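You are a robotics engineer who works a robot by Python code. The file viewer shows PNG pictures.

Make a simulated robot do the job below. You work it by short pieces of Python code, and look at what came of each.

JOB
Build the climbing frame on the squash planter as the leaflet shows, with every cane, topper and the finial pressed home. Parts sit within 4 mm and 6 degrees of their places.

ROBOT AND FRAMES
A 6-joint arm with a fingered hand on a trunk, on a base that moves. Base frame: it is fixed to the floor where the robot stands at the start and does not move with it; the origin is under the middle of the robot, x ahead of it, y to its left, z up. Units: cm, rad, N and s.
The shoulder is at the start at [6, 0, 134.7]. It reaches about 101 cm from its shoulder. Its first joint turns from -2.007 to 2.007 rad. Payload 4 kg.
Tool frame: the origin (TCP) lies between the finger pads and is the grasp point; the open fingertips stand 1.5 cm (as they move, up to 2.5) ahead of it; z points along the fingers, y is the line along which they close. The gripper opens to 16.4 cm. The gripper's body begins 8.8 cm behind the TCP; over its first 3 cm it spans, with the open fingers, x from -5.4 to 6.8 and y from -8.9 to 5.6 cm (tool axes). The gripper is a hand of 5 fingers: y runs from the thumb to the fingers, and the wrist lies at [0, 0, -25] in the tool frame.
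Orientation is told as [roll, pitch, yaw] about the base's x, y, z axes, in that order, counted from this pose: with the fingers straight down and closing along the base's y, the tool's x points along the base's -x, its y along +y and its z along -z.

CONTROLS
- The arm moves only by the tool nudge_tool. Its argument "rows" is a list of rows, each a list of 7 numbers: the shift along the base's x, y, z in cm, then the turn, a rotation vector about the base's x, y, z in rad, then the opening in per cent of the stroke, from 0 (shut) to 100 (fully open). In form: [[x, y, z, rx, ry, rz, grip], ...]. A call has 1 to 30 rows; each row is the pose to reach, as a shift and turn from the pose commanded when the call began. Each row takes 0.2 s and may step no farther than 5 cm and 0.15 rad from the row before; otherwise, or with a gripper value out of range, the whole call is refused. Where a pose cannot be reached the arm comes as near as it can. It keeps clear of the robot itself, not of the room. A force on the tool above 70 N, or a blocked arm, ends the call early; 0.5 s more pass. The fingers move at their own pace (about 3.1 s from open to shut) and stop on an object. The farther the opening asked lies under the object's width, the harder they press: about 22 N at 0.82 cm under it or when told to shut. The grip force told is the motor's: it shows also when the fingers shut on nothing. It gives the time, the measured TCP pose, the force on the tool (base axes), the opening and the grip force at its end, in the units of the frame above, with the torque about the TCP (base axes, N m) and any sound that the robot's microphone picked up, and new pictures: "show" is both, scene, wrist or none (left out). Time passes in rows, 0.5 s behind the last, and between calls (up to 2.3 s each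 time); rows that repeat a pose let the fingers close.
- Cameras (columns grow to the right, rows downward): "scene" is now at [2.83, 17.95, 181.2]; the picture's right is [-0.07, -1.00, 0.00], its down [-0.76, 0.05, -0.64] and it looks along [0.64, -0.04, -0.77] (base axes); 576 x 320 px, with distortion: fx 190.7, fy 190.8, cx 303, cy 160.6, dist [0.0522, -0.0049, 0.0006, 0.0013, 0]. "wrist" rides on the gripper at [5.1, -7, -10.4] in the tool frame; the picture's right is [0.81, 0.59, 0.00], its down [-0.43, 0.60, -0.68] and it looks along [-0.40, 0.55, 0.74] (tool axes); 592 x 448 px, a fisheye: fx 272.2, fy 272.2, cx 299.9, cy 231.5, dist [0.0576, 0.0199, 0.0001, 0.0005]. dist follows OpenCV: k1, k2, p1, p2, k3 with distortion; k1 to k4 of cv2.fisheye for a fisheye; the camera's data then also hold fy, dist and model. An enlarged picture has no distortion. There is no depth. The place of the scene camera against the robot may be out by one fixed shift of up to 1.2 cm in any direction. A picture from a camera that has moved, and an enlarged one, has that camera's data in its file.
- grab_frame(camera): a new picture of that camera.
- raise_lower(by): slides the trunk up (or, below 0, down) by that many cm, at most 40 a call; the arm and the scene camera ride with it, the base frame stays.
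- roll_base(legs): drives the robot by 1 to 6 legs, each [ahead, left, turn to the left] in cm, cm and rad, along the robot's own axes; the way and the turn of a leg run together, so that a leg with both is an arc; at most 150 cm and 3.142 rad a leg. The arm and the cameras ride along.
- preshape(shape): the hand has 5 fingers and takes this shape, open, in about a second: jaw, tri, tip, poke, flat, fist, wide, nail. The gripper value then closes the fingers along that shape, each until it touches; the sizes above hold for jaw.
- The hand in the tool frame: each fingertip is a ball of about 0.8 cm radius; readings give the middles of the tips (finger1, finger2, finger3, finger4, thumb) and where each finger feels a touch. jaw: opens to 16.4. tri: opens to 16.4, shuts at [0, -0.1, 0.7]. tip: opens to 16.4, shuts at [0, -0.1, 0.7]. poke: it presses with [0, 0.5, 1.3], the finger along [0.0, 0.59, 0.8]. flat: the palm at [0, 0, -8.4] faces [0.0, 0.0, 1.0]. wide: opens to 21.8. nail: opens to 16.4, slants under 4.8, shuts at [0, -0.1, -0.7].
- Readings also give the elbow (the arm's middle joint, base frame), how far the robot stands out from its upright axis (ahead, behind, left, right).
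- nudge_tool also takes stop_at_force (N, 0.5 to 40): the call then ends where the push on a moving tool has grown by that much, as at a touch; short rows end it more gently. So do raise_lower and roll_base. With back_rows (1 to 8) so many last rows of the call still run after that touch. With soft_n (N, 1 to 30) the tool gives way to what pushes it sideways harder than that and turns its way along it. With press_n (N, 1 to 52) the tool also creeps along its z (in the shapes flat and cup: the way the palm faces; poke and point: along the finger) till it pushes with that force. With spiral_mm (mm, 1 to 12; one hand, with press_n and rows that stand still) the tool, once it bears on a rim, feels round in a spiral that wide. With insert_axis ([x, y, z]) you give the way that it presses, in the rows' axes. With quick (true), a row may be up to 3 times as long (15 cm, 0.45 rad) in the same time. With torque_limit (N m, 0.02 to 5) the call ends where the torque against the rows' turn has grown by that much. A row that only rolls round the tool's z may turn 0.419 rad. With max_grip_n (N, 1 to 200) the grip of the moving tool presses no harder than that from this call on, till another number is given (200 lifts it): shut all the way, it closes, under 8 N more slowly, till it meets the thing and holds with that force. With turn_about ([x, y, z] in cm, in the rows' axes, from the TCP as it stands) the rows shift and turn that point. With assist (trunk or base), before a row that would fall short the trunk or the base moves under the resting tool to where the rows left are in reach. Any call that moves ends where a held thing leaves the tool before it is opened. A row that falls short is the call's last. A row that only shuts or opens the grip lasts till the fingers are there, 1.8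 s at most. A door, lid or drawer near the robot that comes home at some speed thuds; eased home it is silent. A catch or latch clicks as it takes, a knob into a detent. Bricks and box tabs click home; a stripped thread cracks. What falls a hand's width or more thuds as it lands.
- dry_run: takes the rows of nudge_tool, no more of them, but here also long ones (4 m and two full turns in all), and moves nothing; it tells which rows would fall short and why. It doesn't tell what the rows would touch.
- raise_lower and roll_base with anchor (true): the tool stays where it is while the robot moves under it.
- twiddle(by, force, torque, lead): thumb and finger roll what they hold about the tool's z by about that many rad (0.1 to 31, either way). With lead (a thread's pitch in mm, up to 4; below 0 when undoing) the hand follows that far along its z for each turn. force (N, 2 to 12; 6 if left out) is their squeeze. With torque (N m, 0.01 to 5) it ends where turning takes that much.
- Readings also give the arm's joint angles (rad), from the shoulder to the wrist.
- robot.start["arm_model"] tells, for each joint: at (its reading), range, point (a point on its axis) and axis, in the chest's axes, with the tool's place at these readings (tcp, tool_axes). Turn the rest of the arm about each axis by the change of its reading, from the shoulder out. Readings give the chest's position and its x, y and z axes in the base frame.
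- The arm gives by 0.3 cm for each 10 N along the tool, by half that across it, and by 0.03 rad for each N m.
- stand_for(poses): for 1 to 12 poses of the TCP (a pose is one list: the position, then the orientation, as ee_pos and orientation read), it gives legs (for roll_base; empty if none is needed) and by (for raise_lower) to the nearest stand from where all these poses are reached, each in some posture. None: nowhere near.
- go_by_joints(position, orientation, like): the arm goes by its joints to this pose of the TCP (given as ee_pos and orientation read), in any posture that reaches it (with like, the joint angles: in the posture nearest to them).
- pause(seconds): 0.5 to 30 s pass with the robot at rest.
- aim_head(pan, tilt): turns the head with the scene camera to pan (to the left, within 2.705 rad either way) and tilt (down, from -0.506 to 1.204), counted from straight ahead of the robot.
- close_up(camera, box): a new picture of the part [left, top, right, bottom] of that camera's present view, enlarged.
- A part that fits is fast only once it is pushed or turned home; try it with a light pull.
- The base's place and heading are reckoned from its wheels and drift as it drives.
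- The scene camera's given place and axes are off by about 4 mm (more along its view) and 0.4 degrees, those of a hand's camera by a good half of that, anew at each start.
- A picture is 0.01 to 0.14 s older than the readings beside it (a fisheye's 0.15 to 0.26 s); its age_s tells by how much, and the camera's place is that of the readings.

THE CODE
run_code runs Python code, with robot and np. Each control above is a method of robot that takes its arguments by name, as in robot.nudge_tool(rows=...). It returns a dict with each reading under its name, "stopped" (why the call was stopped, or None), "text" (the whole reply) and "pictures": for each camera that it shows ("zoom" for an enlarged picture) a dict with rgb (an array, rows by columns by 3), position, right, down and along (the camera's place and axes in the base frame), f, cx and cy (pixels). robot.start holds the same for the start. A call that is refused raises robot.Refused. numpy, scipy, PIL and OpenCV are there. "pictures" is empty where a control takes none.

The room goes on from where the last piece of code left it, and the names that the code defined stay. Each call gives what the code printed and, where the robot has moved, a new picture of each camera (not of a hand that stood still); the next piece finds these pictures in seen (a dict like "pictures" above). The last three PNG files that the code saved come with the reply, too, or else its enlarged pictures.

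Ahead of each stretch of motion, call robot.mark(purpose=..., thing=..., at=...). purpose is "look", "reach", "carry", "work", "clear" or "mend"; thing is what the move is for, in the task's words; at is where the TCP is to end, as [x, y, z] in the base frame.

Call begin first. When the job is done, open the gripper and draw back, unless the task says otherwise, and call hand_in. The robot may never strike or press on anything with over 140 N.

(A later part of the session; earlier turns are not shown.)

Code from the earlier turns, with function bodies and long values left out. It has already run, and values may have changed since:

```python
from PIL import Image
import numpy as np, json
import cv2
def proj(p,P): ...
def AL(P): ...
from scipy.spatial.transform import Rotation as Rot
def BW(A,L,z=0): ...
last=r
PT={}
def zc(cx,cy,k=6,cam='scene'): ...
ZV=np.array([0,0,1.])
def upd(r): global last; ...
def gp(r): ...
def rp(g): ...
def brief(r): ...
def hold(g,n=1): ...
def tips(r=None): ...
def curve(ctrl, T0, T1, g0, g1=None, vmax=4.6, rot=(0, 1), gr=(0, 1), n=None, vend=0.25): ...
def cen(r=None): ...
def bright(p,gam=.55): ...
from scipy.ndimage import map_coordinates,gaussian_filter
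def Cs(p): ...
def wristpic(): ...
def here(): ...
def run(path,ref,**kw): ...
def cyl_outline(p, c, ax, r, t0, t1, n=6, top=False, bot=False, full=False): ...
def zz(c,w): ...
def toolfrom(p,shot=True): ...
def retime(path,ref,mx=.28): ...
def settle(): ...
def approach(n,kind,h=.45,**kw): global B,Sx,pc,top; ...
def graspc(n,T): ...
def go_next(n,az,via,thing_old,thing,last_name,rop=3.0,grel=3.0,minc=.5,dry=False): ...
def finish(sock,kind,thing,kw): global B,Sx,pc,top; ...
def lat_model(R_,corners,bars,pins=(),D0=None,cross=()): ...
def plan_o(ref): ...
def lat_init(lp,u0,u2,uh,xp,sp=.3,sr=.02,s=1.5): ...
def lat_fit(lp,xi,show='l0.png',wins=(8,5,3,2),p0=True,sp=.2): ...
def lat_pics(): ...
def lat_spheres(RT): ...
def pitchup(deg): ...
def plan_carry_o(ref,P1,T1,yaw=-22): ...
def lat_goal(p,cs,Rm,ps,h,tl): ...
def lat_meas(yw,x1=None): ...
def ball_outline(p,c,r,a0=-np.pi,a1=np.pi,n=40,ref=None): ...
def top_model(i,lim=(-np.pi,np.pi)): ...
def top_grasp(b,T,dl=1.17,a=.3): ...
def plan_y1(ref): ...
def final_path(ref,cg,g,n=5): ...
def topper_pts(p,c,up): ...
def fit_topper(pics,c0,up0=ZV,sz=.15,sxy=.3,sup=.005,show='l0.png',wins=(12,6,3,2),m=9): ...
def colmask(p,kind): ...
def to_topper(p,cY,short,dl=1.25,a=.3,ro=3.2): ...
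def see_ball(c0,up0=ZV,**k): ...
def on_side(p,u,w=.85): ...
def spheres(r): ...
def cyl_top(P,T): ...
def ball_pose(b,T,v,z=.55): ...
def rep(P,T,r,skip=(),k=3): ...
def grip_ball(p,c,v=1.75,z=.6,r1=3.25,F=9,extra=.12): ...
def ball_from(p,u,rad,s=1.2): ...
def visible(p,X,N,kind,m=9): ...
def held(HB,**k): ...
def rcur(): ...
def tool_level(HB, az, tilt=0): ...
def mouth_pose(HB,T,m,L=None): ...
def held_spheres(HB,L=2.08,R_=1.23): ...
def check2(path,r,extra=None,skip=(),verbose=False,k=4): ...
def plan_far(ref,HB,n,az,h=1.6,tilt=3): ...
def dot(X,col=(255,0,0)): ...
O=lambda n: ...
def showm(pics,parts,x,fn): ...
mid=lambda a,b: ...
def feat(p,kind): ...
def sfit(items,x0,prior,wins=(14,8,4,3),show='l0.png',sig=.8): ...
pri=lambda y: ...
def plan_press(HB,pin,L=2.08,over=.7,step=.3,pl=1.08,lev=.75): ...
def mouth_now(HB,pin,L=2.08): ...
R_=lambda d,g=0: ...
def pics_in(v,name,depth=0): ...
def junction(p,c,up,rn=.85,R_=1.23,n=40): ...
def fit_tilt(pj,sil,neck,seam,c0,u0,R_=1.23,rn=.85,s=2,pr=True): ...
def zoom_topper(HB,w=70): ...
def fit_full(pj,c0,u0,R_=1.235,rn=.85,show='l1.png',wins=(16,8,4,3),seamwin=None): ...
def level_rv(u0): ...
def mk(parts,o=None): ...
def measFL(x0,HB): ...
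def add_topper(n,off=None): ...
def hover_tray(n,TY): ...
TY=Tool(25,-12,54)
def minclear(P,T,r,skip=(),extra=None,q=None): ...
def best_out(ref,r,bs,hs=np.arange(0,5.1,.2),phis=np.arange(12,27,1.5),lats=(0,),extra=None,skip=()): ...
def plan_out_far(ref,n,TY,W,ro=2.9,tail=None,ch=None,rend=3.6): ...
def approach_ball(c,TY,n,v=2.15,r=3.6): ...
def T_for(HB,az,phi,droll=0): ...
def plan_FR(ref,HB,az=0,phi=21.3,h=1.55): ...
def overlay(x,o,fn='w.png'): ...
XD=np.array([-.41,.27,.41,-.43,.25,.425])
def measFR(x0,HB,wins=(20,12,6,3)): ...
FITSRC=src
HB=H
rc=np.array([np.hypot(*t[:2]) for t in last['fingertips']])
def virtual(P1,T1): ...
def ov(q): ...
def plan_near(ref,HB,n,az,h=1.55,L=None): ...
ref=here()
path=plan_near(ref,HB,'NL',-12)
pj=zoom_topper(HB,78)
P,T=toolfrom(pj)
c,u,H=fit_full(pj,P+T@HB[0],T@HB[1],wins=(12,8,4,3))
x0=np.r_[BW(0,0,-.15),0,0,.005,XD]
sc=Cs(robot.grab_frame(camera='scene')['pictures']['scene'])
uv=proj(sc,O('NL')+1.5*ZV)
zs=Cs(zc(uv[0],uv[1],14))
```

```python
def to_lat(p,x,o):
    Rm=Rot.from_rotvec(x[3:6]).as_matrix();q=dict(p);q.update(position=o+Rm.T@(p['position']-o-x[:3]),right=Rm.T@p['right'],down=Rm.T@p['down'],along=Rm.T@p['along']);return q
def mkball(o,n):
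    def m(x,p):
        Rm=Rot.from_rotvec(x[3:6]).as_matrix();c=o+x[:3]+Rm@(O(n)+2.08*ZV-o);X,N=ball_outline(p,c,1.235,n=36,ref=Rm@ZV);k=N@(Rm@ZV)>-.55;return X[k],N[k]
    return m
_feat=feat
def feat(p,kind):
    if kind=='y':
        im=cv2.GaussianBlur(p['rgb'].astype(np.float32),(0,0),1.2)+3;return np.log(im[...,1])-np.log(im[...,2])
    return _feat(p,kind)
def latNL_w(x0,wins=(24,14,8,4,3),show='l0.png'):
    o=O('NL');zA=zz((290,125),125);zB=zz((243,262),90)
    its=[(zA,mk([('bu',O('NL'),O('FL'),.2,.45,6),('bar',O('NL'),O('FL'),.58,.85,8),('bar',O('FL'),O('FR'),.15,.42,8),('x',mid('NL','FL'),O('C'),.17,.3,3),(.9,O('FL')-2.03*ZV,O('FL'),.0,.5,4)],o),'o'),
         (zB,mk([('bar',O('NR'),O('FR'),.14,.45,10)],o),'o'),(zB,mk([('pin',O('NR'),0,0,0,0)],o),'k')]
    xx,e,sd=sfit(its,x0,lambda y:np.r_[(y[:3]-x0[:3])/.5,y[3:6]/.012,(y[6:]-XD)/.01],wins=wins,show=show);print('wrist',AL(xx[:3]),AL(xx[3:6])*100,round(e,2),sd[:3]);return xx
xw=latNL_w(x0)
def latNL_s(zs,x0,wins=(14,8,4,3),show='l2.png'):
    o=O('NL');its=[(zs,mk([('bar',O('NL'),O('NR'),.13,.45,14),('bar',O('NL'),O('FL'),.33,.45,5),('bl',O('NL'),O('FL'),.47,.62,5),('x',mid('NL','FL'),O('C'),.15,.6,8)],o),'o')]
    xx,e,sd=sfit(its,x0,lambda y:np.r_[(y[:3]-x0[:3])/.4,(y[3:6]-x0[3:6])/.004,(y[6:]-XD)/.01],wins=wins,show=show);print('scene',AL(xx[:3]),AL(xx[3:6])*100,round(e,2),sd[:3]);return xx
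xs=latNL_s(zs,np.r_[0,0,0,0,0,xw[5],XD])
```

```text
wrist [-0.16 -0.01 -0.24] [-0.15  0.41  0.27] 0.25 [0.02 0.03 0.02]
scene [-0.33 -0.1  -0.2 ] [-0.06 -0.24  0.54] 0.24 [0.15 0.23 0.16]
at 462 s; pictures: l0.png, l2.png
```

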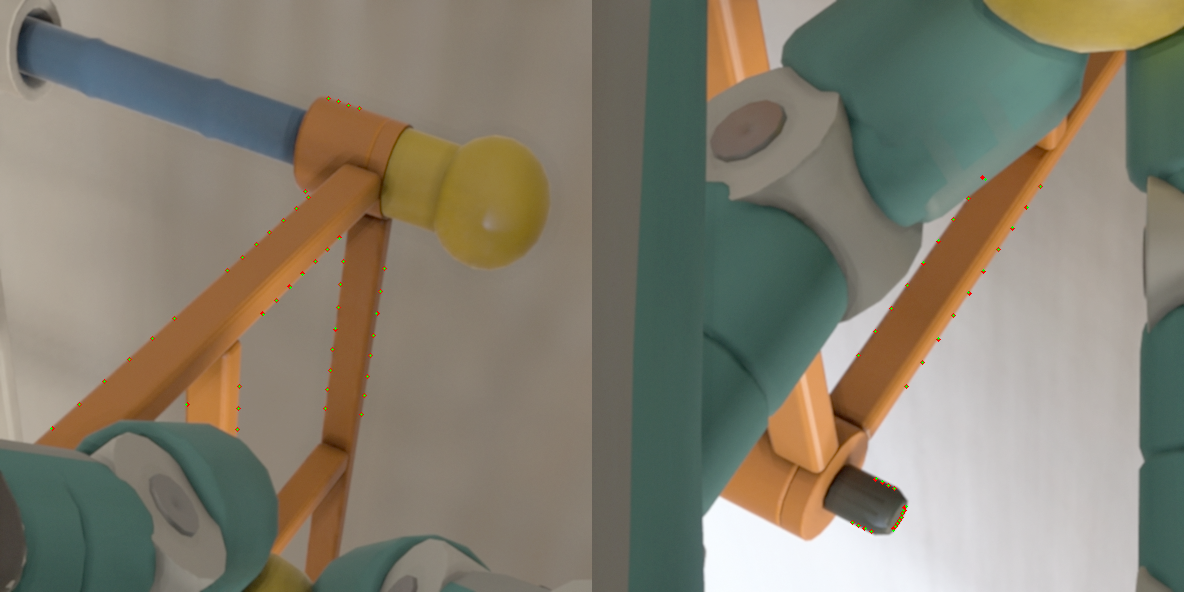

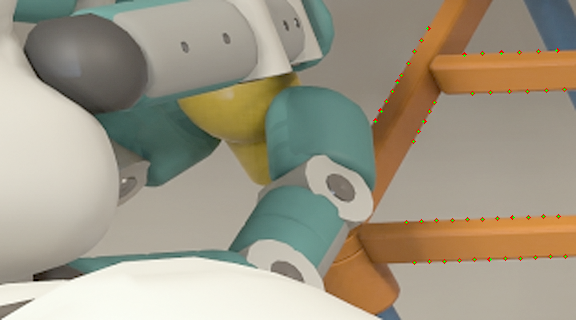

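```python
def scene_edges(ps,c,u,win,R_=1.235,rn=.85):
    F=feat(ps,'y');Y=cv2.GaussianBlur(ps['rgb'].astype(np.float32),(0,0),1);Y=(np.log(Y[...,1]+3)-np.log(Y[...,2]+3)>.6)&(Y[...,0]>Y[...,1]*.95)&(Y[...,0]<Y[...,1]*1.45);Hh,W=Y.shape
    at=lambda A,u:A[np.clip(u[:,1].round().astype(int),0,Hh-1),np.clip(u[:,0].round().astype(int),0,W-1)]
    out={}
    X,N=ball_outline(ps,c,R_,n=72,ref=u);Xn,Nn=cyl_outline(ps,c-2.08*u,u,rn,0,1.0,n=9)
    for nm,(X,N) in dict(s=(X,N),n=(Xn,Nn)).items():
        uv=proj(ps,X);n2=proj(ps,X+.01*N)-uv;n2/=np.linalg.norm(n2,axis=1)[:,None];tn=np.c_[n2[:,1],-n2[:,0]]
        k=SCN_OK(nm,n2)&at(Y,uv-(win+2)*n2)&~at(Y,uv+(win+2)*n2)&at(Y,uv-(win+2)*n2+4*tn)&at(Y,uv-(win+2)*n2-4*tn);uv,n2=uv[k],n2[k]
        t=np.arange(-win,win+.01,.2);pts=uv[:,None]+t[None,:,None]*n2[:,None];G=cv2.GaussianBlur(ps['rgb'].astype(np.float32),(0,0),.8);G=(G[...,0]+G[...,1])/2-G[...,2]
        pr=map_coordinates(G,[pts[...,1],pts[...,0]],order=1,mode='nearest');out[nm]=uv+t[(-np.gradient(pr,axis=1)).argmax(1)][:,None]*n2 if len(uv) else np.zeros((0,2))
    return out
SCN_OK=lambda nm,n2:(n2[:,0]<0)&(n2[:,1]>.2)
src=FITSRC.replace("def fit_full(pj,c0,u0,","def fit_two(pj,ps,c0,u0,wseam=.5,").replace("        def raw(y):","        ES=scene_edges(ps,c,u,max(2.5,win*.7));os_=ps['position'];Es=np.array([ray(ps,*a)[1] for a in ES['s']]).reshape(-1,3);En=np.array([ray(ps,*a)[1] for a in ES['n']]).reshape(-1,3)\n        def raw(y):")
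src=src.replace("return np.r_[r1,r2,r3]","n=np.cross(En,u);return np.r_[r1,r2,np.array(r3)*wseam,.5*(np.linalg.norm(np.cross(Es,c-os_),axis=1)-R_),.5*(np.abs(n@(c-os_))/np.linalg.norm(n,axis=1)-rn)]")
src=src.replace("    Image.fromarray(img).save(show);P,T=toolfrom(pj);H=(T.T@(c-P),T.T@u)","""    im2=np.array(Image.fromarray(ps['rgb']).resize((1728,960),Image.BICUBIC))
    for a in np.r_[ES['s'],ES['n']]: cv2.circle(im2,tuple(np.round((a+.5)*3-.5).astype(int).tolist()),2,(255,0,0),-1)
    for a in proj(ps,cat(ball_outline(ps,c,R_,n=72,ref=u),cyl_outline(ps,c-2.08*u,u,rn,0,1.1,n=9,bot=True))[0]): cv2.circle(im2,tuple(np.round((a+.5)*3-.5).astype(int).tolist()),1,(0,255,255),-1)
    u_=proj(ps,c-.8*u);l=int(np.clip(u_[0]*3-350,0,1728-700));t_=int(np.clip(u_[1]*3-444,0,960-888));Image.fromarray(np.hstack([img,im2[t_:t_+888,l:l+700]])).save(show)
    print('scene n',len(Es),len(En),'scene res',(raw(x)[-(len(Es)+len(En)):]*2000).round().astype(int));return c,u""").split("\n    print('n',")[0]
exec(src);TWOSRC=src
def both(pj,zs,xw,xs,o,H,**k):
    P,T=toolfrom(pj);Rm=Rot.from_rotvec(xw[3:6]).as_matrix();c0=o+Rm.T@(P+T@H[0]-o-xw[:3]);u0=Rm.T@T@H[1];print('wrist only: mouth',AL(c0-2.08*u0-o),'ball',AL(c0-o),'up',AL(u0))
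    c,u=fit_two(to_lat(pj,xw,o),to_lat(zs,xs,o),c0,u0,**k);print('two views: mouth',AL(c-2.08*u-o),'ball',AL(c-o),'up',AL(u))
    return (T.T@(o+xw[:3]+Rm@(c-o)-P),T.T@Rm@u)
H2=both(pj,zs,xw,xs,O('NL'),H,wins=(10,6,4,3));print(H2)
```

```text
wrist only: mouth [0.57 0.26 1.5 ] ball [0.43 0.3  3.58] up [-0.07  0.02  1.  ]
scene n 11 8 scene res [ 56   1   6  -3  -8 -12  -8  -8 -12  -3   5   1   1   1  -3   9   9  -3  -7]
two views: mouth [0.57 0.26 1.5 ] ball [0.45 0.28 3.57] up [-0.06  0.01  1.  ]
(array([-0.75, -1.29,  0.78]), array([ 0.61,  0.66, -0.44]))
at 462 s; pictures: l1.png
```

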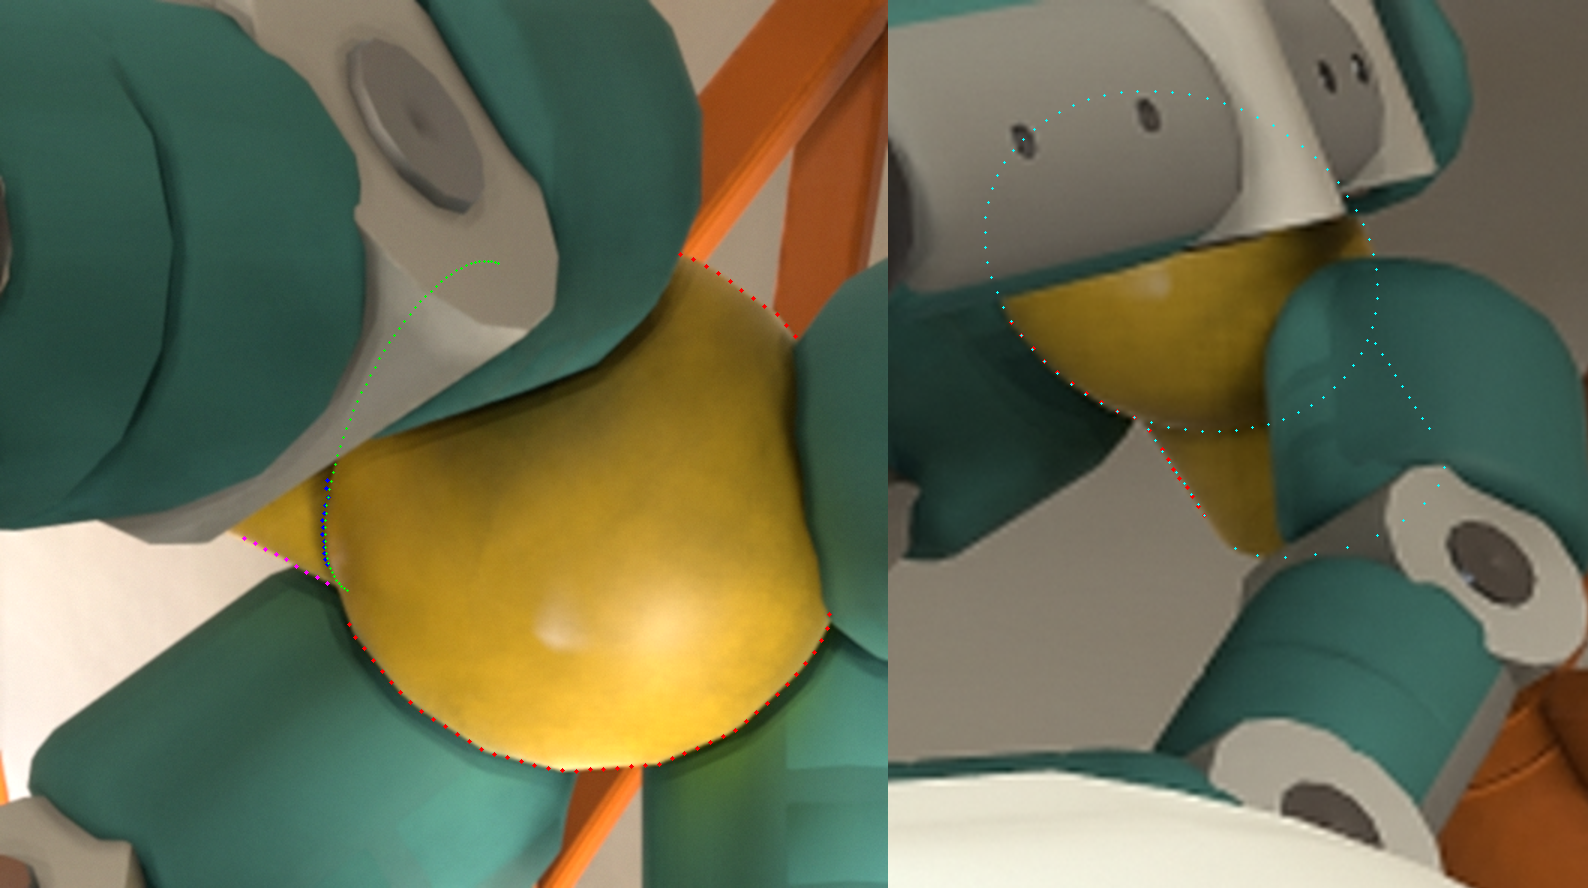

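```python
HB=H2;pin=O('NL')+xw[:3]
ref=toolfrom(pj);P,T=ref;rv=level_rv(T@HB[1]);path=[]
m0=P+T@(HB[0]-2.08*HB[1])
for f_ in (.55,1):
    T1=Rot.from_rotvec(rv*f_).as_matrix()@T;path.append((mouth_pose(HB,T1,m0+(pin+1.3*ZV-m0)*f_),T1,0))
check2(path,rc,None)
robot.mark(purpose='work',thing='yellow topper',at=(path[-1][0]-1.3*ZV).tolist())
run(path,ref);settle()
def measNL(xw,xs,HB):
    pj=zoom_topper(HB,78);P,T=toolfrom(pj);c,u,H=fit_full(pj,P+T@HB[0],T@HB[1],wins=(10,6,4,3))
    zs=Cs(zc(175.3,106,14));xw=latNL_w(xw);xs=latNL_s(zs,xs);H=both(pj,zs,xw,xs,O('NL'),H,wins=(8,6,4,3));return xw,xs,pj,H
xw,xs,pj,H=measNL(xw,xs,HB)
```

```text
rows 2 max dq 0.04 ik 0.0 [('LpNL', (1.17, 0)), ('Lb0', (1.87, 1)), ('LsNL', (1.9, 0)), ('Lb1', (2.16, 0))]
t 463.5 stopped None tipsC [ 77.15  46.18 137.51] F(A,L,z) [ 0.27 -0.35 -0.9 ] w 2.53 gf 7.5 q [-1.07  0.68  1.01  2.   -1.25 -0.84]
    touch: [[0.31, -0.18, 0.77], -, [-0.32, 0.16, 0.69], [-1.92, -0.83, 0.62], [-0.26, -2.4, 0.58]]
    joints allow a turn about the tool's z of: [3.84, -2.094]
n {'s': 55, 'n': 9, 'j': 12} res 0.0035 up [-0.02  0.01  1.  ] H (array([-0.75, -1.33,  0.76]), array([ 0.61,  0.65, -0.45])) level phi 26.9 roll 46.9
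wrist [-0.17 -0.15 -0.13] [-0.37  0.23  0.26] 0.27 [0.01 0.03 0.02]
scene [-0.38 -0.13 -0.17] [-0.13 -0.25  0.72] 0.24 [0.15 0.23 0.16]
wrist only: mouth [-0.14 -0.15  1.38] ball [-0.18 -0.12  3.46] up [-0.02  0.01  1.  ]
scene n 12 9 scene res [-43   2  -7   2 -11  -7  -7 -15  -7  -3  10   1   5   9   1   1   1   1   1  -7  -7]
two views: mouth [-0.13 -0.16  1.37] ball [-0.16 -0.16  3.45] up [-0.02  0.    1.  ]
at 464 s; pictures: scene, wrist, l0.png, l2.png, l1.png
```

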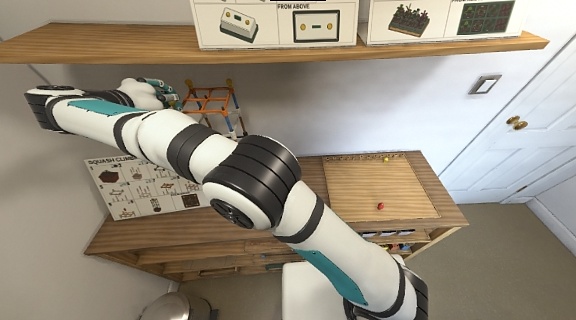

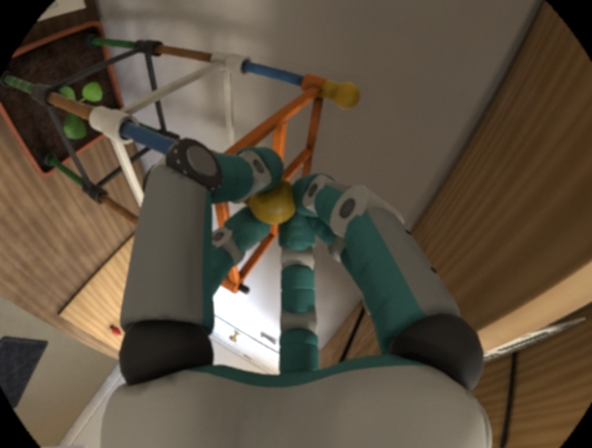

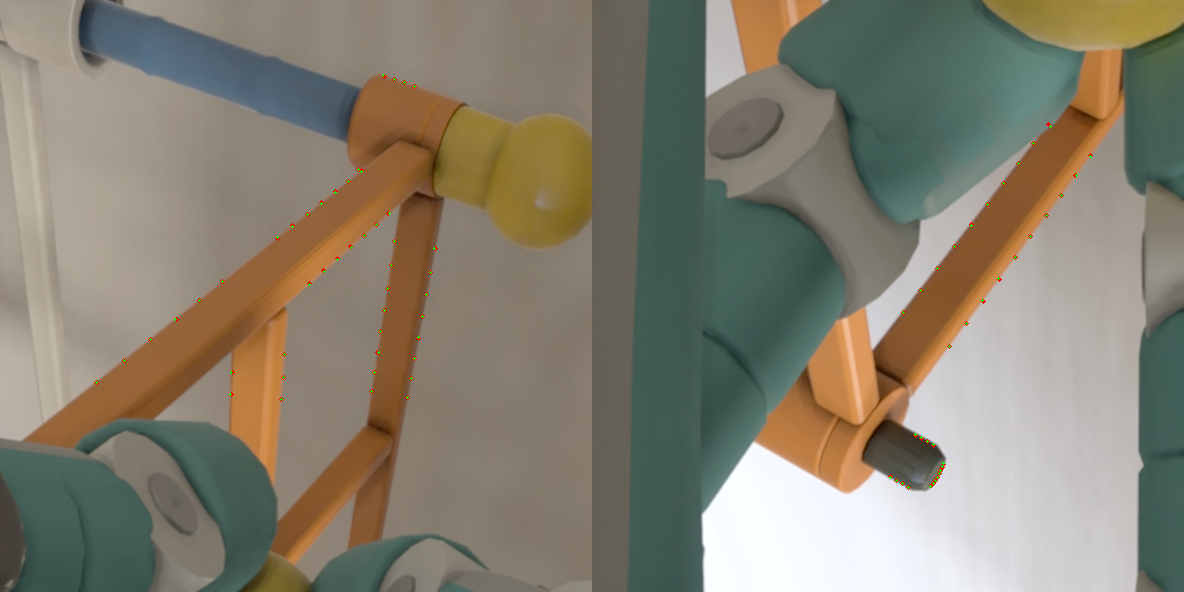

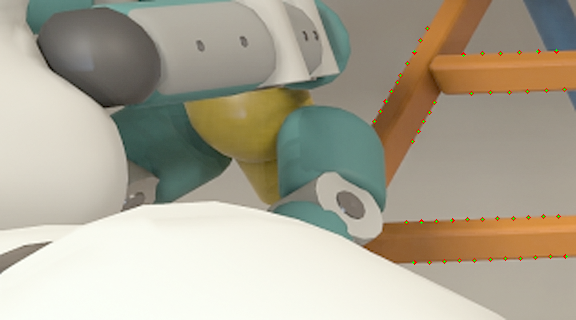

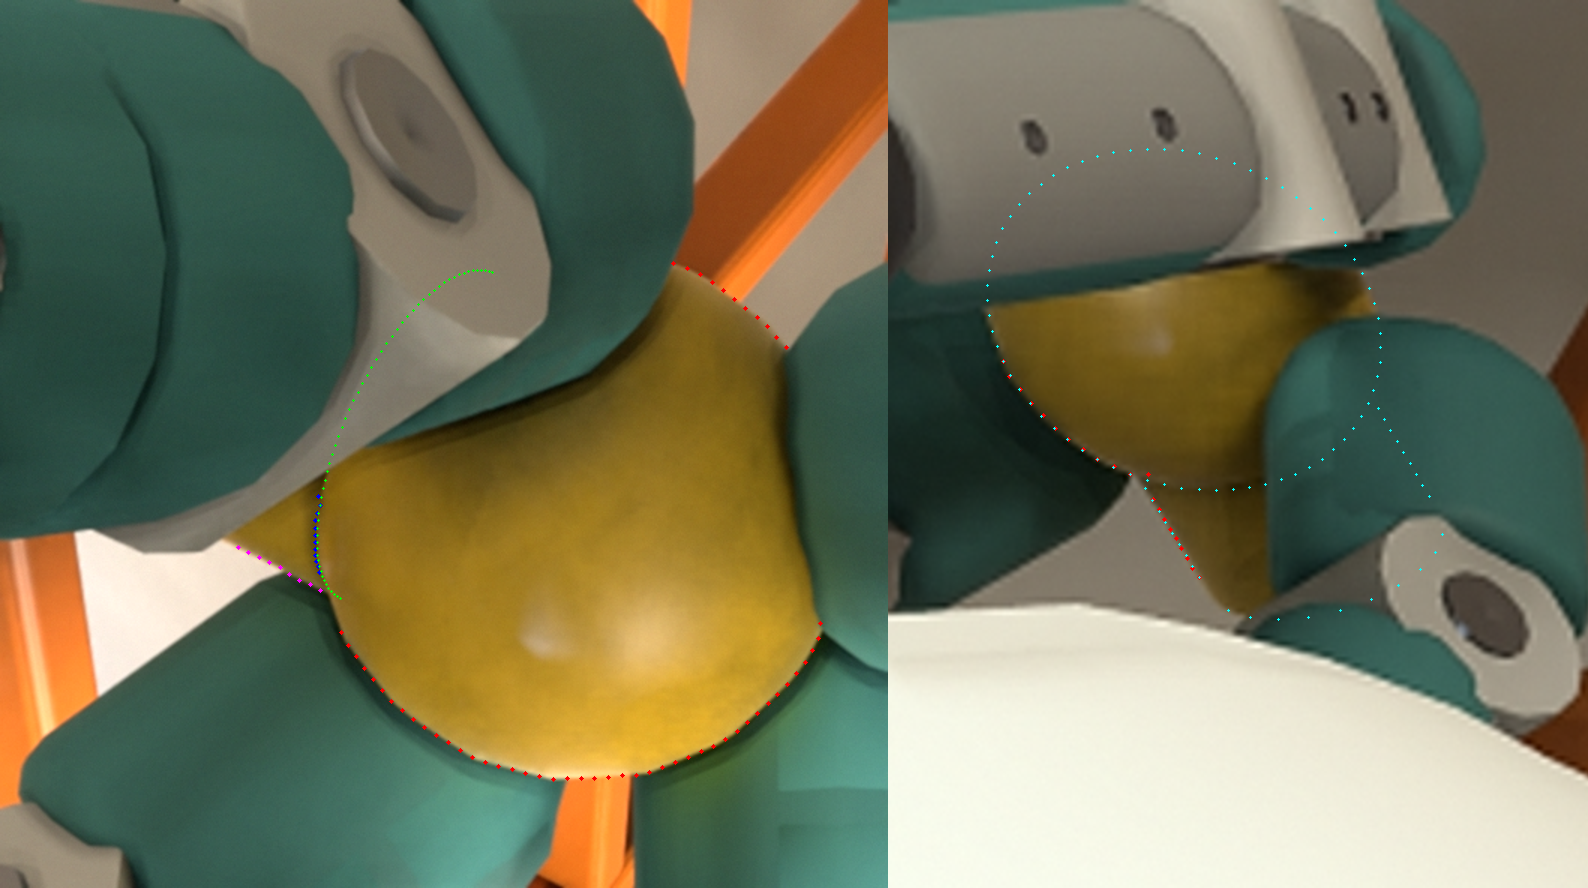

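```python
HB=H
def off_now(H,xw,o,pj,L=2.08):
    P,T=toolfrom(pj);return P+T@(H[0]-L*H[1])-o-xw[:3]
e_=off_now(HB,xw,O('NL'),pj);print(AL(e_))
r=upd(robot.nudge_tool(rows=[R_(np.r_[-e_[:2],1.25-e_[2]])]));settle()
xw,xs,pj,H=measNL(xw,xs,HB);HB=H;e_=off_now(HB,xw,O('NL'),pj);print(AL(e_))
def press_down(e_,F=11,extra=1.25):
    z0=cen()[2];d=np.r_[-e_[:2],0];rows=[R_(d-z*ZV) for z in np.arange(.02,e_[2]+extra,.2)]
    r=upd(robot.nudge_tool(rows=rows,stop_at_force=F));brief(r);tips();print('went down',round(z0-cen()[2],2),'of',round(e_[2],2));return 'snap' in r['text']
if np.linalg.norm(e_[:2])<.13: ok=press_down(e_)
```

```text
[-0.12 -0.16  1.37]
n {'s': 55, 'n': 9, 'j': 12} res 0.0035 up [-0.02  0.01  1.  ] H (array([-0.74, -1.33,  0.75]), array([ 0.6 ,  0.66, -0.45])) level phi 26.9 roll 47.3
wrist [-0.23 -0.12 -0.16] [-0.25  0.3   0.38] 0.25 [0.01 0.03 0.01]
scene [-0.42 -0.17 -0.14] [-0.14 -0.22  0.83] 0.23 [0.15 0.23 0.16]
wrist only: mouth [ 0.03 -0.08  1.24] ball [-0.01 -0.07  3.32] up [-0.02  0.    1.  ]
scene n 12 9 scene res [ 56   6  -7  -7  -7  -7  -7 -12 -11  -7   5   5   6  -3   6  -3   1   1   1   1  -7]
two views: mouth [ 0.05 -0.11  1.23] ball [ 0.02 -0.11  3.31] up [-0.02 -0.    1.  ]
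[ 0.06 -0.11  1.23]
t 468.1 stopped stopped in row 12: the force on the tool changed by as much as was asked; the commanded pose now lies on the row's line, as far along as the tool got tipsC [ 77.13  46.44 136.21] F(A,L,z) [ 0.76 -2.36  3.7 ] w 2.5 gf 10.5 q [-1.07  0.69  1.02  2.   -1.24 -0.82]
    touch: [[0.34, -0.24, 0.68], -, [-0.34, 0.23, 0.7], [-1.98, -0.86, 0.65], [-0.18, -2.3, 0.5]]
    joints allow a turn about the tool's z of: [3.84, -2.094]
    heard: snap
    stopped in row 12: the force on the tool changed by as much as was asked; the commanded pose now lies on the row's line, as far along as the tool got
r [0.72 0.95 0.62 2.48 2.76] rel(A,L,z) [array([0.2 , 0.67, 0.18]), array([ 0.43, -0.2 ,  0.83]), array([ 0.  , -0.63, -0.12]), array([-1.2 , -1.11, -1.87]), array([-0.52,  2.07, -1.75])]
went down 1.24 of 1.23
at 468 s; pictures: scene, wrist, l0.png, l2.png, l1.png
```

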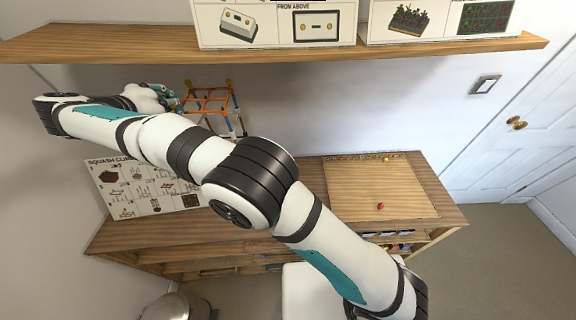

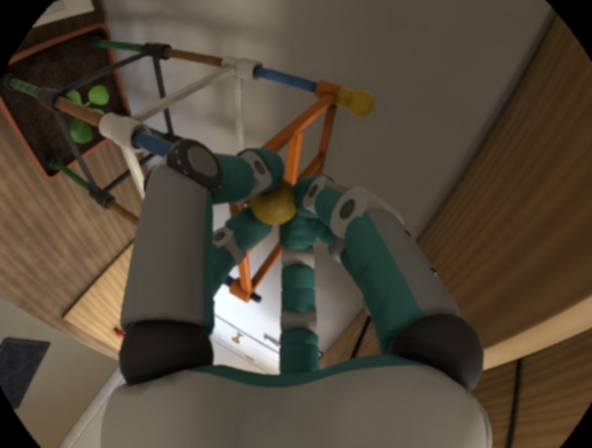

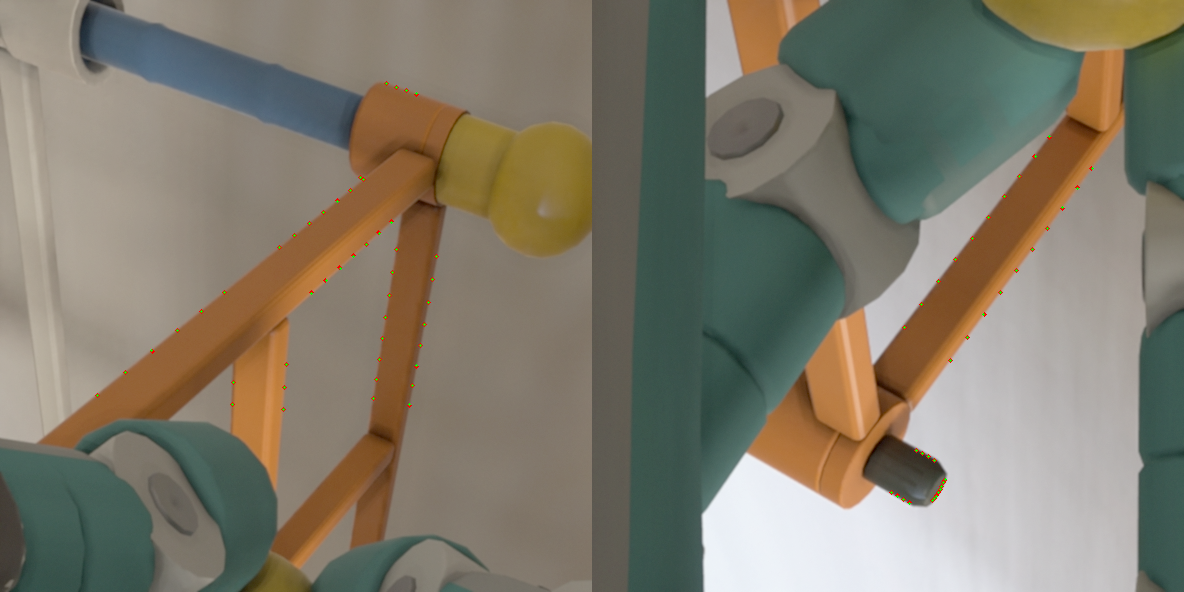

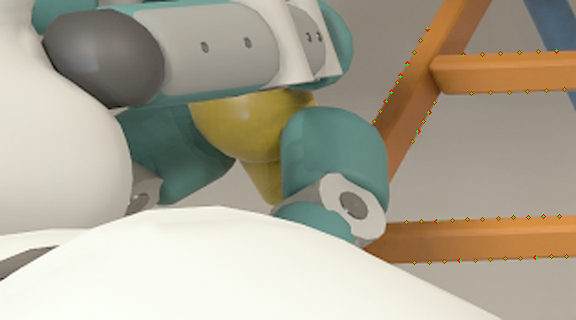

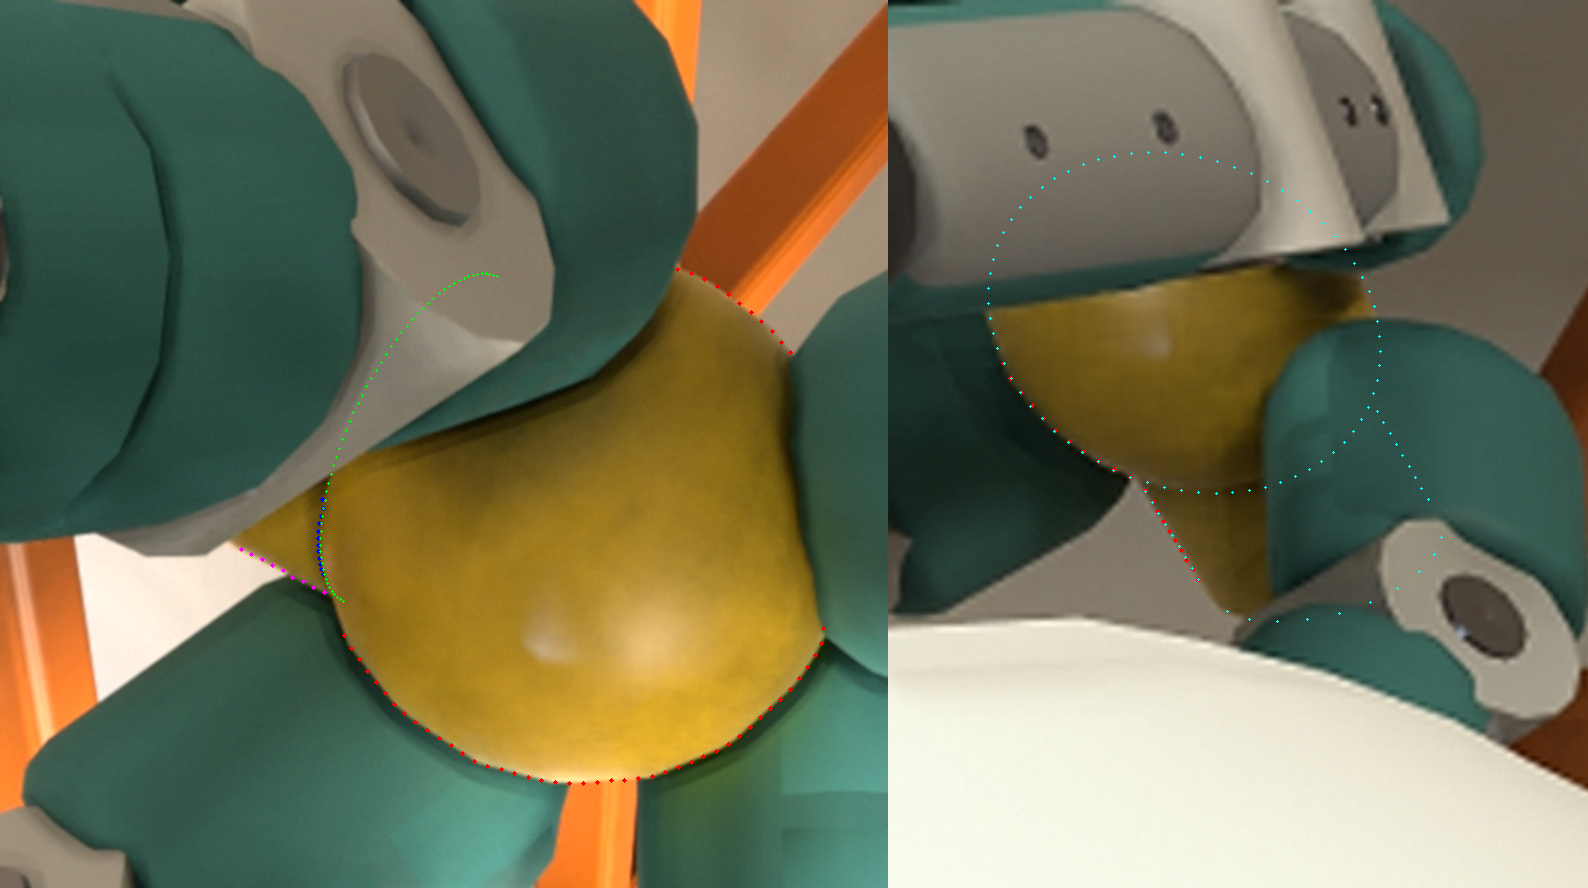

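```python
P,T=toolfrom(wristpic());cb=P+T@HB[0];print(AL(cb-O('NL')));add_topper('NL',cb-2.08*ZV-O('NL'))
ref=here()
W=[(0,0,0,0,3.2),(.7,0,.2,0,3.2),(2.0,-.1,.4,0,3.2),(3.6,-.9,.5,0,3.2),(4.8,-3.2,.4,0,3.2)]
path=plan_out_far(ref,'y3',TY,W,tail=[BW(70.8,36,136),BW(73.5,20,131),BW(83,-12,114)])
print([round(float(np.linalg.norm(b[0]-a_[0])),1) for a_,b in zip(path,path[1:])]);check2(path,None,verbose=True)
```

```text
[-0.26 -0.01  1.85]
[0.7, 1.3, 1.8, 2.6, 4.8, 4.8, 4.7, 4.8, 4.7, 4.8, 4.7, 4.8, 4.7, 4.8, 4.7, 4.8, 4.8, 4.7, 4.8, 4.7, 4.8, 4.7, 4.8, 4.7, 3.7, 2.5, 1.2]
0 [ 77.14  46.37 136.14] [-1.07  0.7   1.02  2.   -1.24 -0.82] [(0.0, 'tNL'), (0.3, 'tnNL'), (0.5, 'Lb0')]
1 [ 76.46  46.51 136.34] [-1.08  0.69  1.03  2.   -1.25 -0.82] [(0.2, 'tNL'), (0.7, 'tnNL'), (1.2, 'Lb0')]
2 [ 75.16  46.68 136.54] [-1.1   0.67  1.05  2.   -1.26 -0.8 ] [(1.0, 'tNL'), (1.6, 'tnNL'), (2.2, 'LsNL')]
3 [ 73.43  46.22 136.64] [-1.12  0.63  1.12  1.99 -1.27 -0.77] [(2.2, 'tNL'), (2.7, 'tnNL'), (3.3, 'LsNL')]
4 [ 71.79  44.22 136.54] [-1.13  0.54  1.26  1.98 -1.26 -0.72] [(2.7, 'tNL'), (3.9, 'tnNL'), (4.4, 'LsNL')]
5 [ 71.41  39.49 136.06] [-1.1   0.41  1.46  1.95 -1.21 -0.65] [(4.6, 'tNL'), (5.0, 'Lb0'), (5.4, 'Lc0')]
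6 [ 71.43  34.77 135.26] [-1.06  0.3   1.64  1.92 -1.15 -0.6 ] [(4.6, 'Lb0'), (5.0, 'Lc0'), (5.0, 'LpNR')]
7 [ 71.82  30.21 134.15] [-1.    0.21  1.79  1.88 -1.08 -0.56] [(3.0, 'LpNR'), (3.3, 'LsNR'), (3.6, 'Lb0')]
8 [ 72.57  25.71 132.72] [-0.94  0.14  1.92  1.82 -1.01 -0.52] [(3.5, 'LsNR'), (3.6, 'LpNR'), (3.9, 'Lb0')]
9 [ 73.51  21.42 131.01] [-0.86  0.08  2.03  1.76 -0.93 -0.48] [(5.5, 'LsNR'), (5.8, 'LpNR'), (6.0, 'Lb0')]
10 [ 74.57  17.16 129.11] [-0.78  0.05  2.13  1.67 -0.85 -0.42] [(8.0, 'LsNR'), (8.5, 'Lb0'), (8.5, 'Lb3')]
11 [ 75.67  13.02 127.13] [-0.68  0.03  2.21  1.56 -0.77 -0.35] [(10.7, 'LsNR'), (11.1, 'bNR'), (11.3, 'Lb0')]
12 [ 76.83   8.87 125.05] [-0.58  0.03  2.27  1.42 -0.7  -0.25] [(13.3, 'LsNR'), (13.4, 'bNR'), (13.6, 'R2NR')]
13 [ 78.01   4.82 122.94] [-0.47  0.04  2.32  1.24 -0.64 -0.13] [(15.5, 'cyl'), (15.7, 'shelf'), (16.0, 'R2NR')]
14 [ 79.19   0.73 120.75] [-0.35  0.08  2.35  1.02 -0.6   0.02] [(17.0, 'cyl'), (17.1, 'wall'), (17.5, 'shelf')]
15 [ 80.27  -3.3  118.57] [-0.24  0.13  2.36  0.78 -0.58  0.19] [(16.0, 'wall'), (18.7, 'cyl'), (19.4, 'shelf')]
16 [ 81.27  -7.4  116.31] [-0.12  0.19  2.36  0.55 -0.59  0.35] [(15.0, 'wall'), (20.5, 'shelf'), (20.7, 'cyl')]
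17 [ 82.15 -11.5  114.  ] [-0.01  0.27  2.35  0.34 -0.62  0.48] [(14.1, 'wall'), (20.8, 'shelf'), (22.9, 'cyl')]
18 [ 82.89 -15.53 111.68] [ 0.1   0.35  2.32  0.16 -0.65  0.58] [(13.3, 'wall'), (20.8, 'shelf'), (25.1, 'cyl')]
19 [ 83.5  -19.62 109.28] [ 0.2   0.43  2.27  0.01 -0.69  0.65] [(12.7, 'wall'), (20.6, 'shelf'), (22.8, 'bench')]
20 [ 83.95 -23.65 106.86] [ 0.3   0.52  2.22 -0.12 -0.73  0.7 ] [(12.2, 'wall'), (20.3, 'bench'), (20.3, 'shelf')]
21 [ 84.28 -27.67 104.29] [ 0.39  0.62  2.15 -0.24 -0.76  0.73] [(11.8, 'wall'), (17.8, 'bench'), (19.2, 'fin')]
22 [ 84.63 -31.5  101.57] [ 0.47  0.72  2.07 -0.33 -0.79  0.76] [(11.5, 'wall'), (15.0, 'bench'), (17.2, 'fin')]
23 [ 85.   -35.22  98.59] [ 0.54  0.82  1.97 -0.41 -0.8   0.78] [(11.1, 'wall'), (12.0, 'bench'), (13.0, 'y3')]
24 [ 85.38 -38.69  95.41] [ 0.59  0.93  1.86 -0.49 -0.81  0.81] [(8.9, 'bench'), (8.9, 'y3'), (10.7, 'wall')]
25 [ 85.68 -41.22  92.75] [ 0.63  1.02  1.77 -0.54 -0.81  0.83] [(6.2, 'bench'), (6.2, 'y3'), (10.4, 'wall')]
26 [ 85.9  -42.86  90.83] [ 0.66  1.08  1.7  -0.57 -0.81  0.84] [(4.3, 'bench'), (4.7, 'y3'), (9.6, 'fin')]
27 [ 86.   -43.58  89.93] [ 0.67  1.11  1.66 -0.58 -0.81  0.85] [(3.4, 'bench'), (4.3, 'y3'), (9.2, 'fin')]
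rows 28 max dq 0.23 ik 0.0 [('tNL', (0.02, 0)), ('tnNL', (0.29, 0)), ('Lb0', (0.53, 0)), ('LsNL', (0.83, 0))]
at 468 s; pictures: none, as the robot has not moved
```

```python
robot.mark(purpose='clear',thing='yellow topper',at=path[4][0].tolist())
r=upd(robot.nudge_tool(rows=hold(gp(3.2),2)));brief(r);tips()
robot.mark(purpose='reach',thing='yellow topper',at=ball_pose(PT['y3'],TY,2.15).tolist())
r=run(path[1:],ref);settle()
pw=wristpic();pt=zz(proj(Cs(pw),PT['y3']-.6*ZV),95);c,u=fit_topper([pt],PT['y3'])
z=zc(215,118,3.6);Image.fromarray(bright(z,.8)['rgb']).resize((1152,640),Image.BICUBIC).save('s.png')
```

```text
t 470.5 stopped None tipsC [ 77.23  46.37 135.97] F(A,L,z) [-0.58 -0.28  0.9 ] w 4.85 gf 0.1 q [-1.07  0.69  1.03  2.   -1.24 -0.82]
    mean force: [0.21, 0.0, 1.25]
    joints allow a turn about the tool's z of: [3.84, -2.094]
r [3.2  3.2  3.27 3.26 3.19] rel(A,L,z) [array([1.19, 2.71, 1.23]), array([ 1.32, -0.65,  2.84]), array([-0.4 , -3.19,  0.62]), array([-1.52, -1.35, -2.55]), array([-0.6 ,  2.33, -2.1 ])]
t 476.4 stopped None tipsC [ 86.15 -44.17  89.68] F(A,L,z) [-0.37  0.62 -0.5 ] w 5.51 gf 0.0 q [ 0.67  1.11  1.67 -0.58 -0.81  0.85]
    joints allow a turn about the tool's z of: [2.094, -3.84]
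topper seen - start [-0.09 -0.06  0.08] up [-0.   -0.01  1.  ] res 0.47 56
at 477 s; pictures: scene, wrist, l0.png, s.png
```

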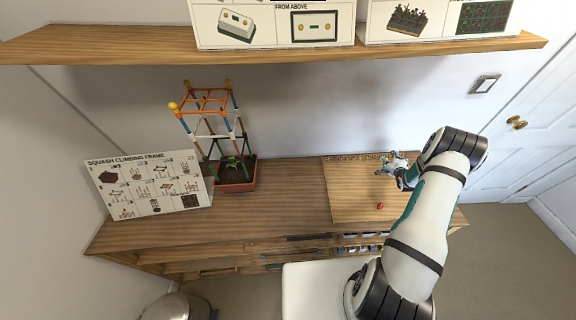

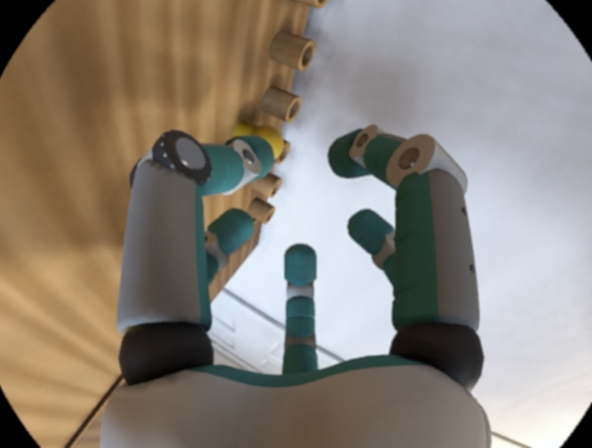

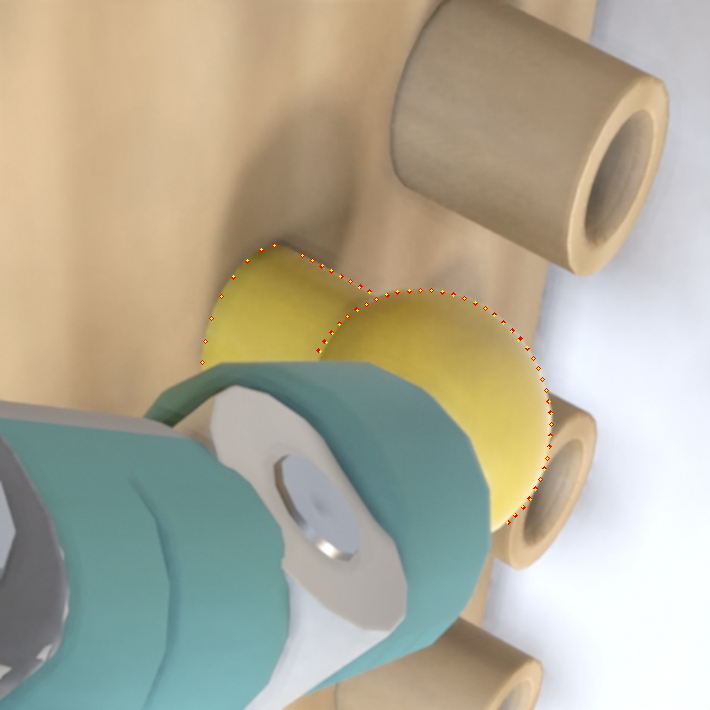

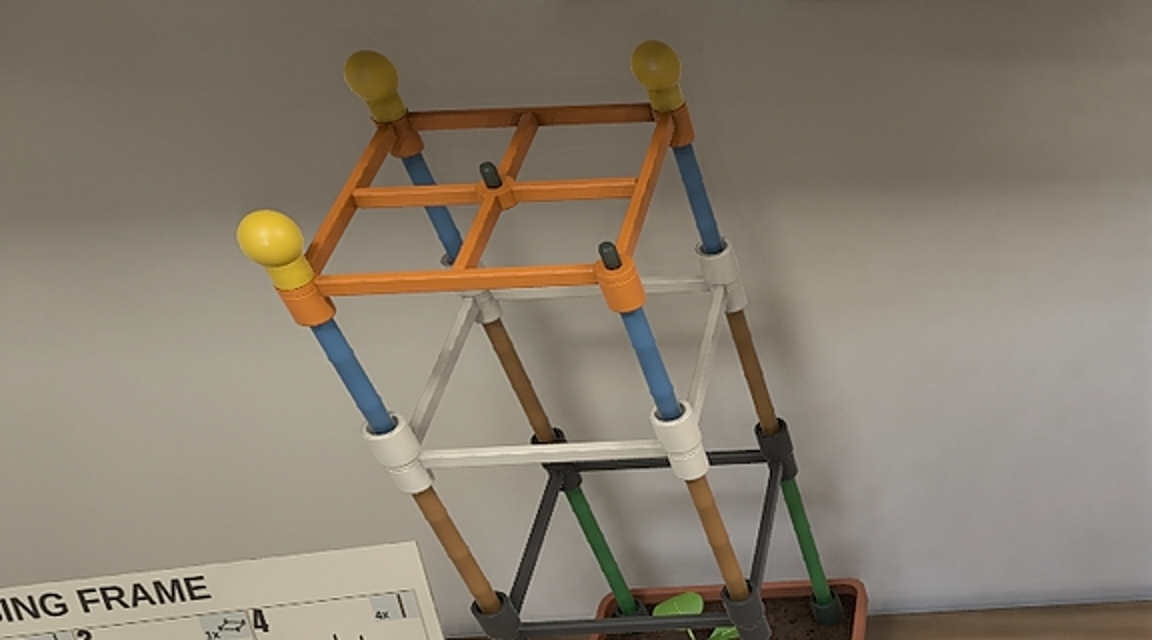

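```python
c=c+BW(.1,0,-.05);PT['y3']=c.copy()
ref,path=approach_ball(c,TY,'y3',v=2.2)
r=run(path,ref);settle();p,c,u=see_ball(c)
```

```text
end tipsC [ 91.22 -44.74  86.8 ]
rows 5 max dq 0.07 ik 0.0 [('bench', (0.25, 4)), ('wall', (4.87, 4)), ('fin', (8.25, 2)), ('shelf', (20.63, 0))]
t 479.2 stopped None tipsC [ 91.16 -44.26  86.89] F(A,L,z) [ 0.41 -0.31 -0.5 ] w 5.51 gf 0.1 q [ 0.62  1.24  1.45 -0.56 -0.74  0.89]
    joints allow a turn about the tool's z of: [2.094, -3.84]
topper seen - start [-0.12  0.26  0.13] up [0.01 0.01 1.  ] res 0.29 71
ball from centre fw,lf,up [-1.01 -0.19 -1.96] in tool [-1.44 -1.68  0.61]
at 480 s; pictures: scene, wrist, l0.png
```

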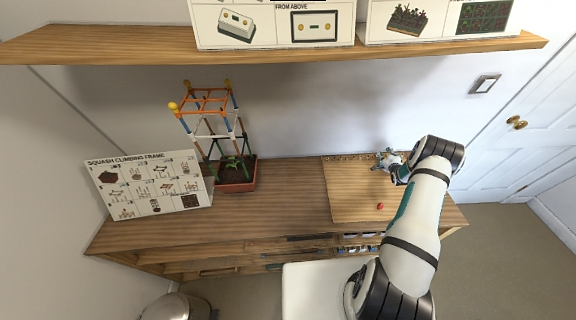

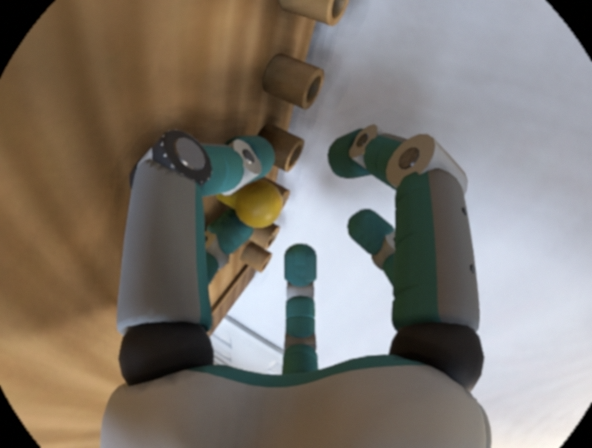

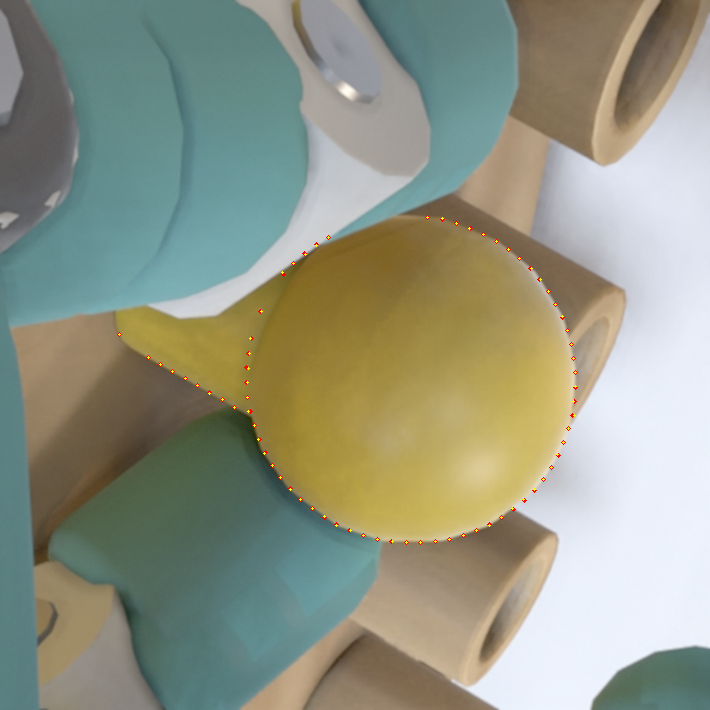

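```python
d=grip_ball(p,c,z=.52)
if last['gripper_force']<5:
    r=upd(robot.nudge_tool(rows=hold(0,4),max_grip_n=9));brief(r);tips();print(last['fingertips'])
Image.fromarray(bright(zz((275,210),110),.8)['rgb']).save('w0.png')
```

```text
corr [-0.14 -0.17 -0.45]
t 481.9 stopped None tipsC [ 90.91 -44.56  86.28] F(A,L,z) [ 0.72 -0.12  0.4 ] w 3.24 gf 0.1 q [ 0.62  1.25  1.45 -0.57 -0.74  0.88]
    mean force: [0.19, 0.0, 0.24]
    touch: [-, -, -, [-4.69, -1.96, -0.38], -]
    joints allow a turn about the tool's z of: [2.094, -3.84]
r [1.4  1.09 1.6  2.89 3.08] rel(A,L,z) [array([0.41, 1.28, 0.38]), array([ 0.42, -0.01,  1.  ]), array([-0.1 , -1.53,  0.47]), array([-1.33, -1.43, -2.13]), array([-0.76,  2.  , -2.21])]
[[1.32, -0.46, 0.66], [0.7, 0.83, 0.65], [-0.92, 1.31, 0.7], [-2.74, -0.93, 0.69], [0.0, -3.08, 0.58]]
t 483.1 stopped None tipsC [ 90.88 -44.55  86.3 ] F(A,L,z) [-0.85  0.07  0.9 ] w 2.56 gf 6.5 q [ 0.62  1.25  1.45 -0.57 -0.74  0.89]
    mean force: [-0.03, 0.21, 0.73]
    touch: [-, -, -, [-2.16, -0.83, 0.48], [-0.31, -2.4, 0.43]]
    joints allow a turn about the tool's z of: [2.094, -3.84]
r [0.57 0.68 0.72 2.72 2.96] rel(A,L,z) [array([ 0.13,  0.53, -0.22]), array([ 0.6 , -0.24,  0.44]), array([-0.3 , -0.66, -0.03]), array([-1.28, -1.53, -1.85]), array([-0.76,  1.94, -2.11])]
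[[0.33, -0.47, 0.81], [0.3, 0.61, 1.09], [-0.63, 0.34, 0.57], [-2.64, -0.64, 0.63], [0.01, -2.96, 0.55]]
at 483 s; pictures: scene, wrist, w0.png
```

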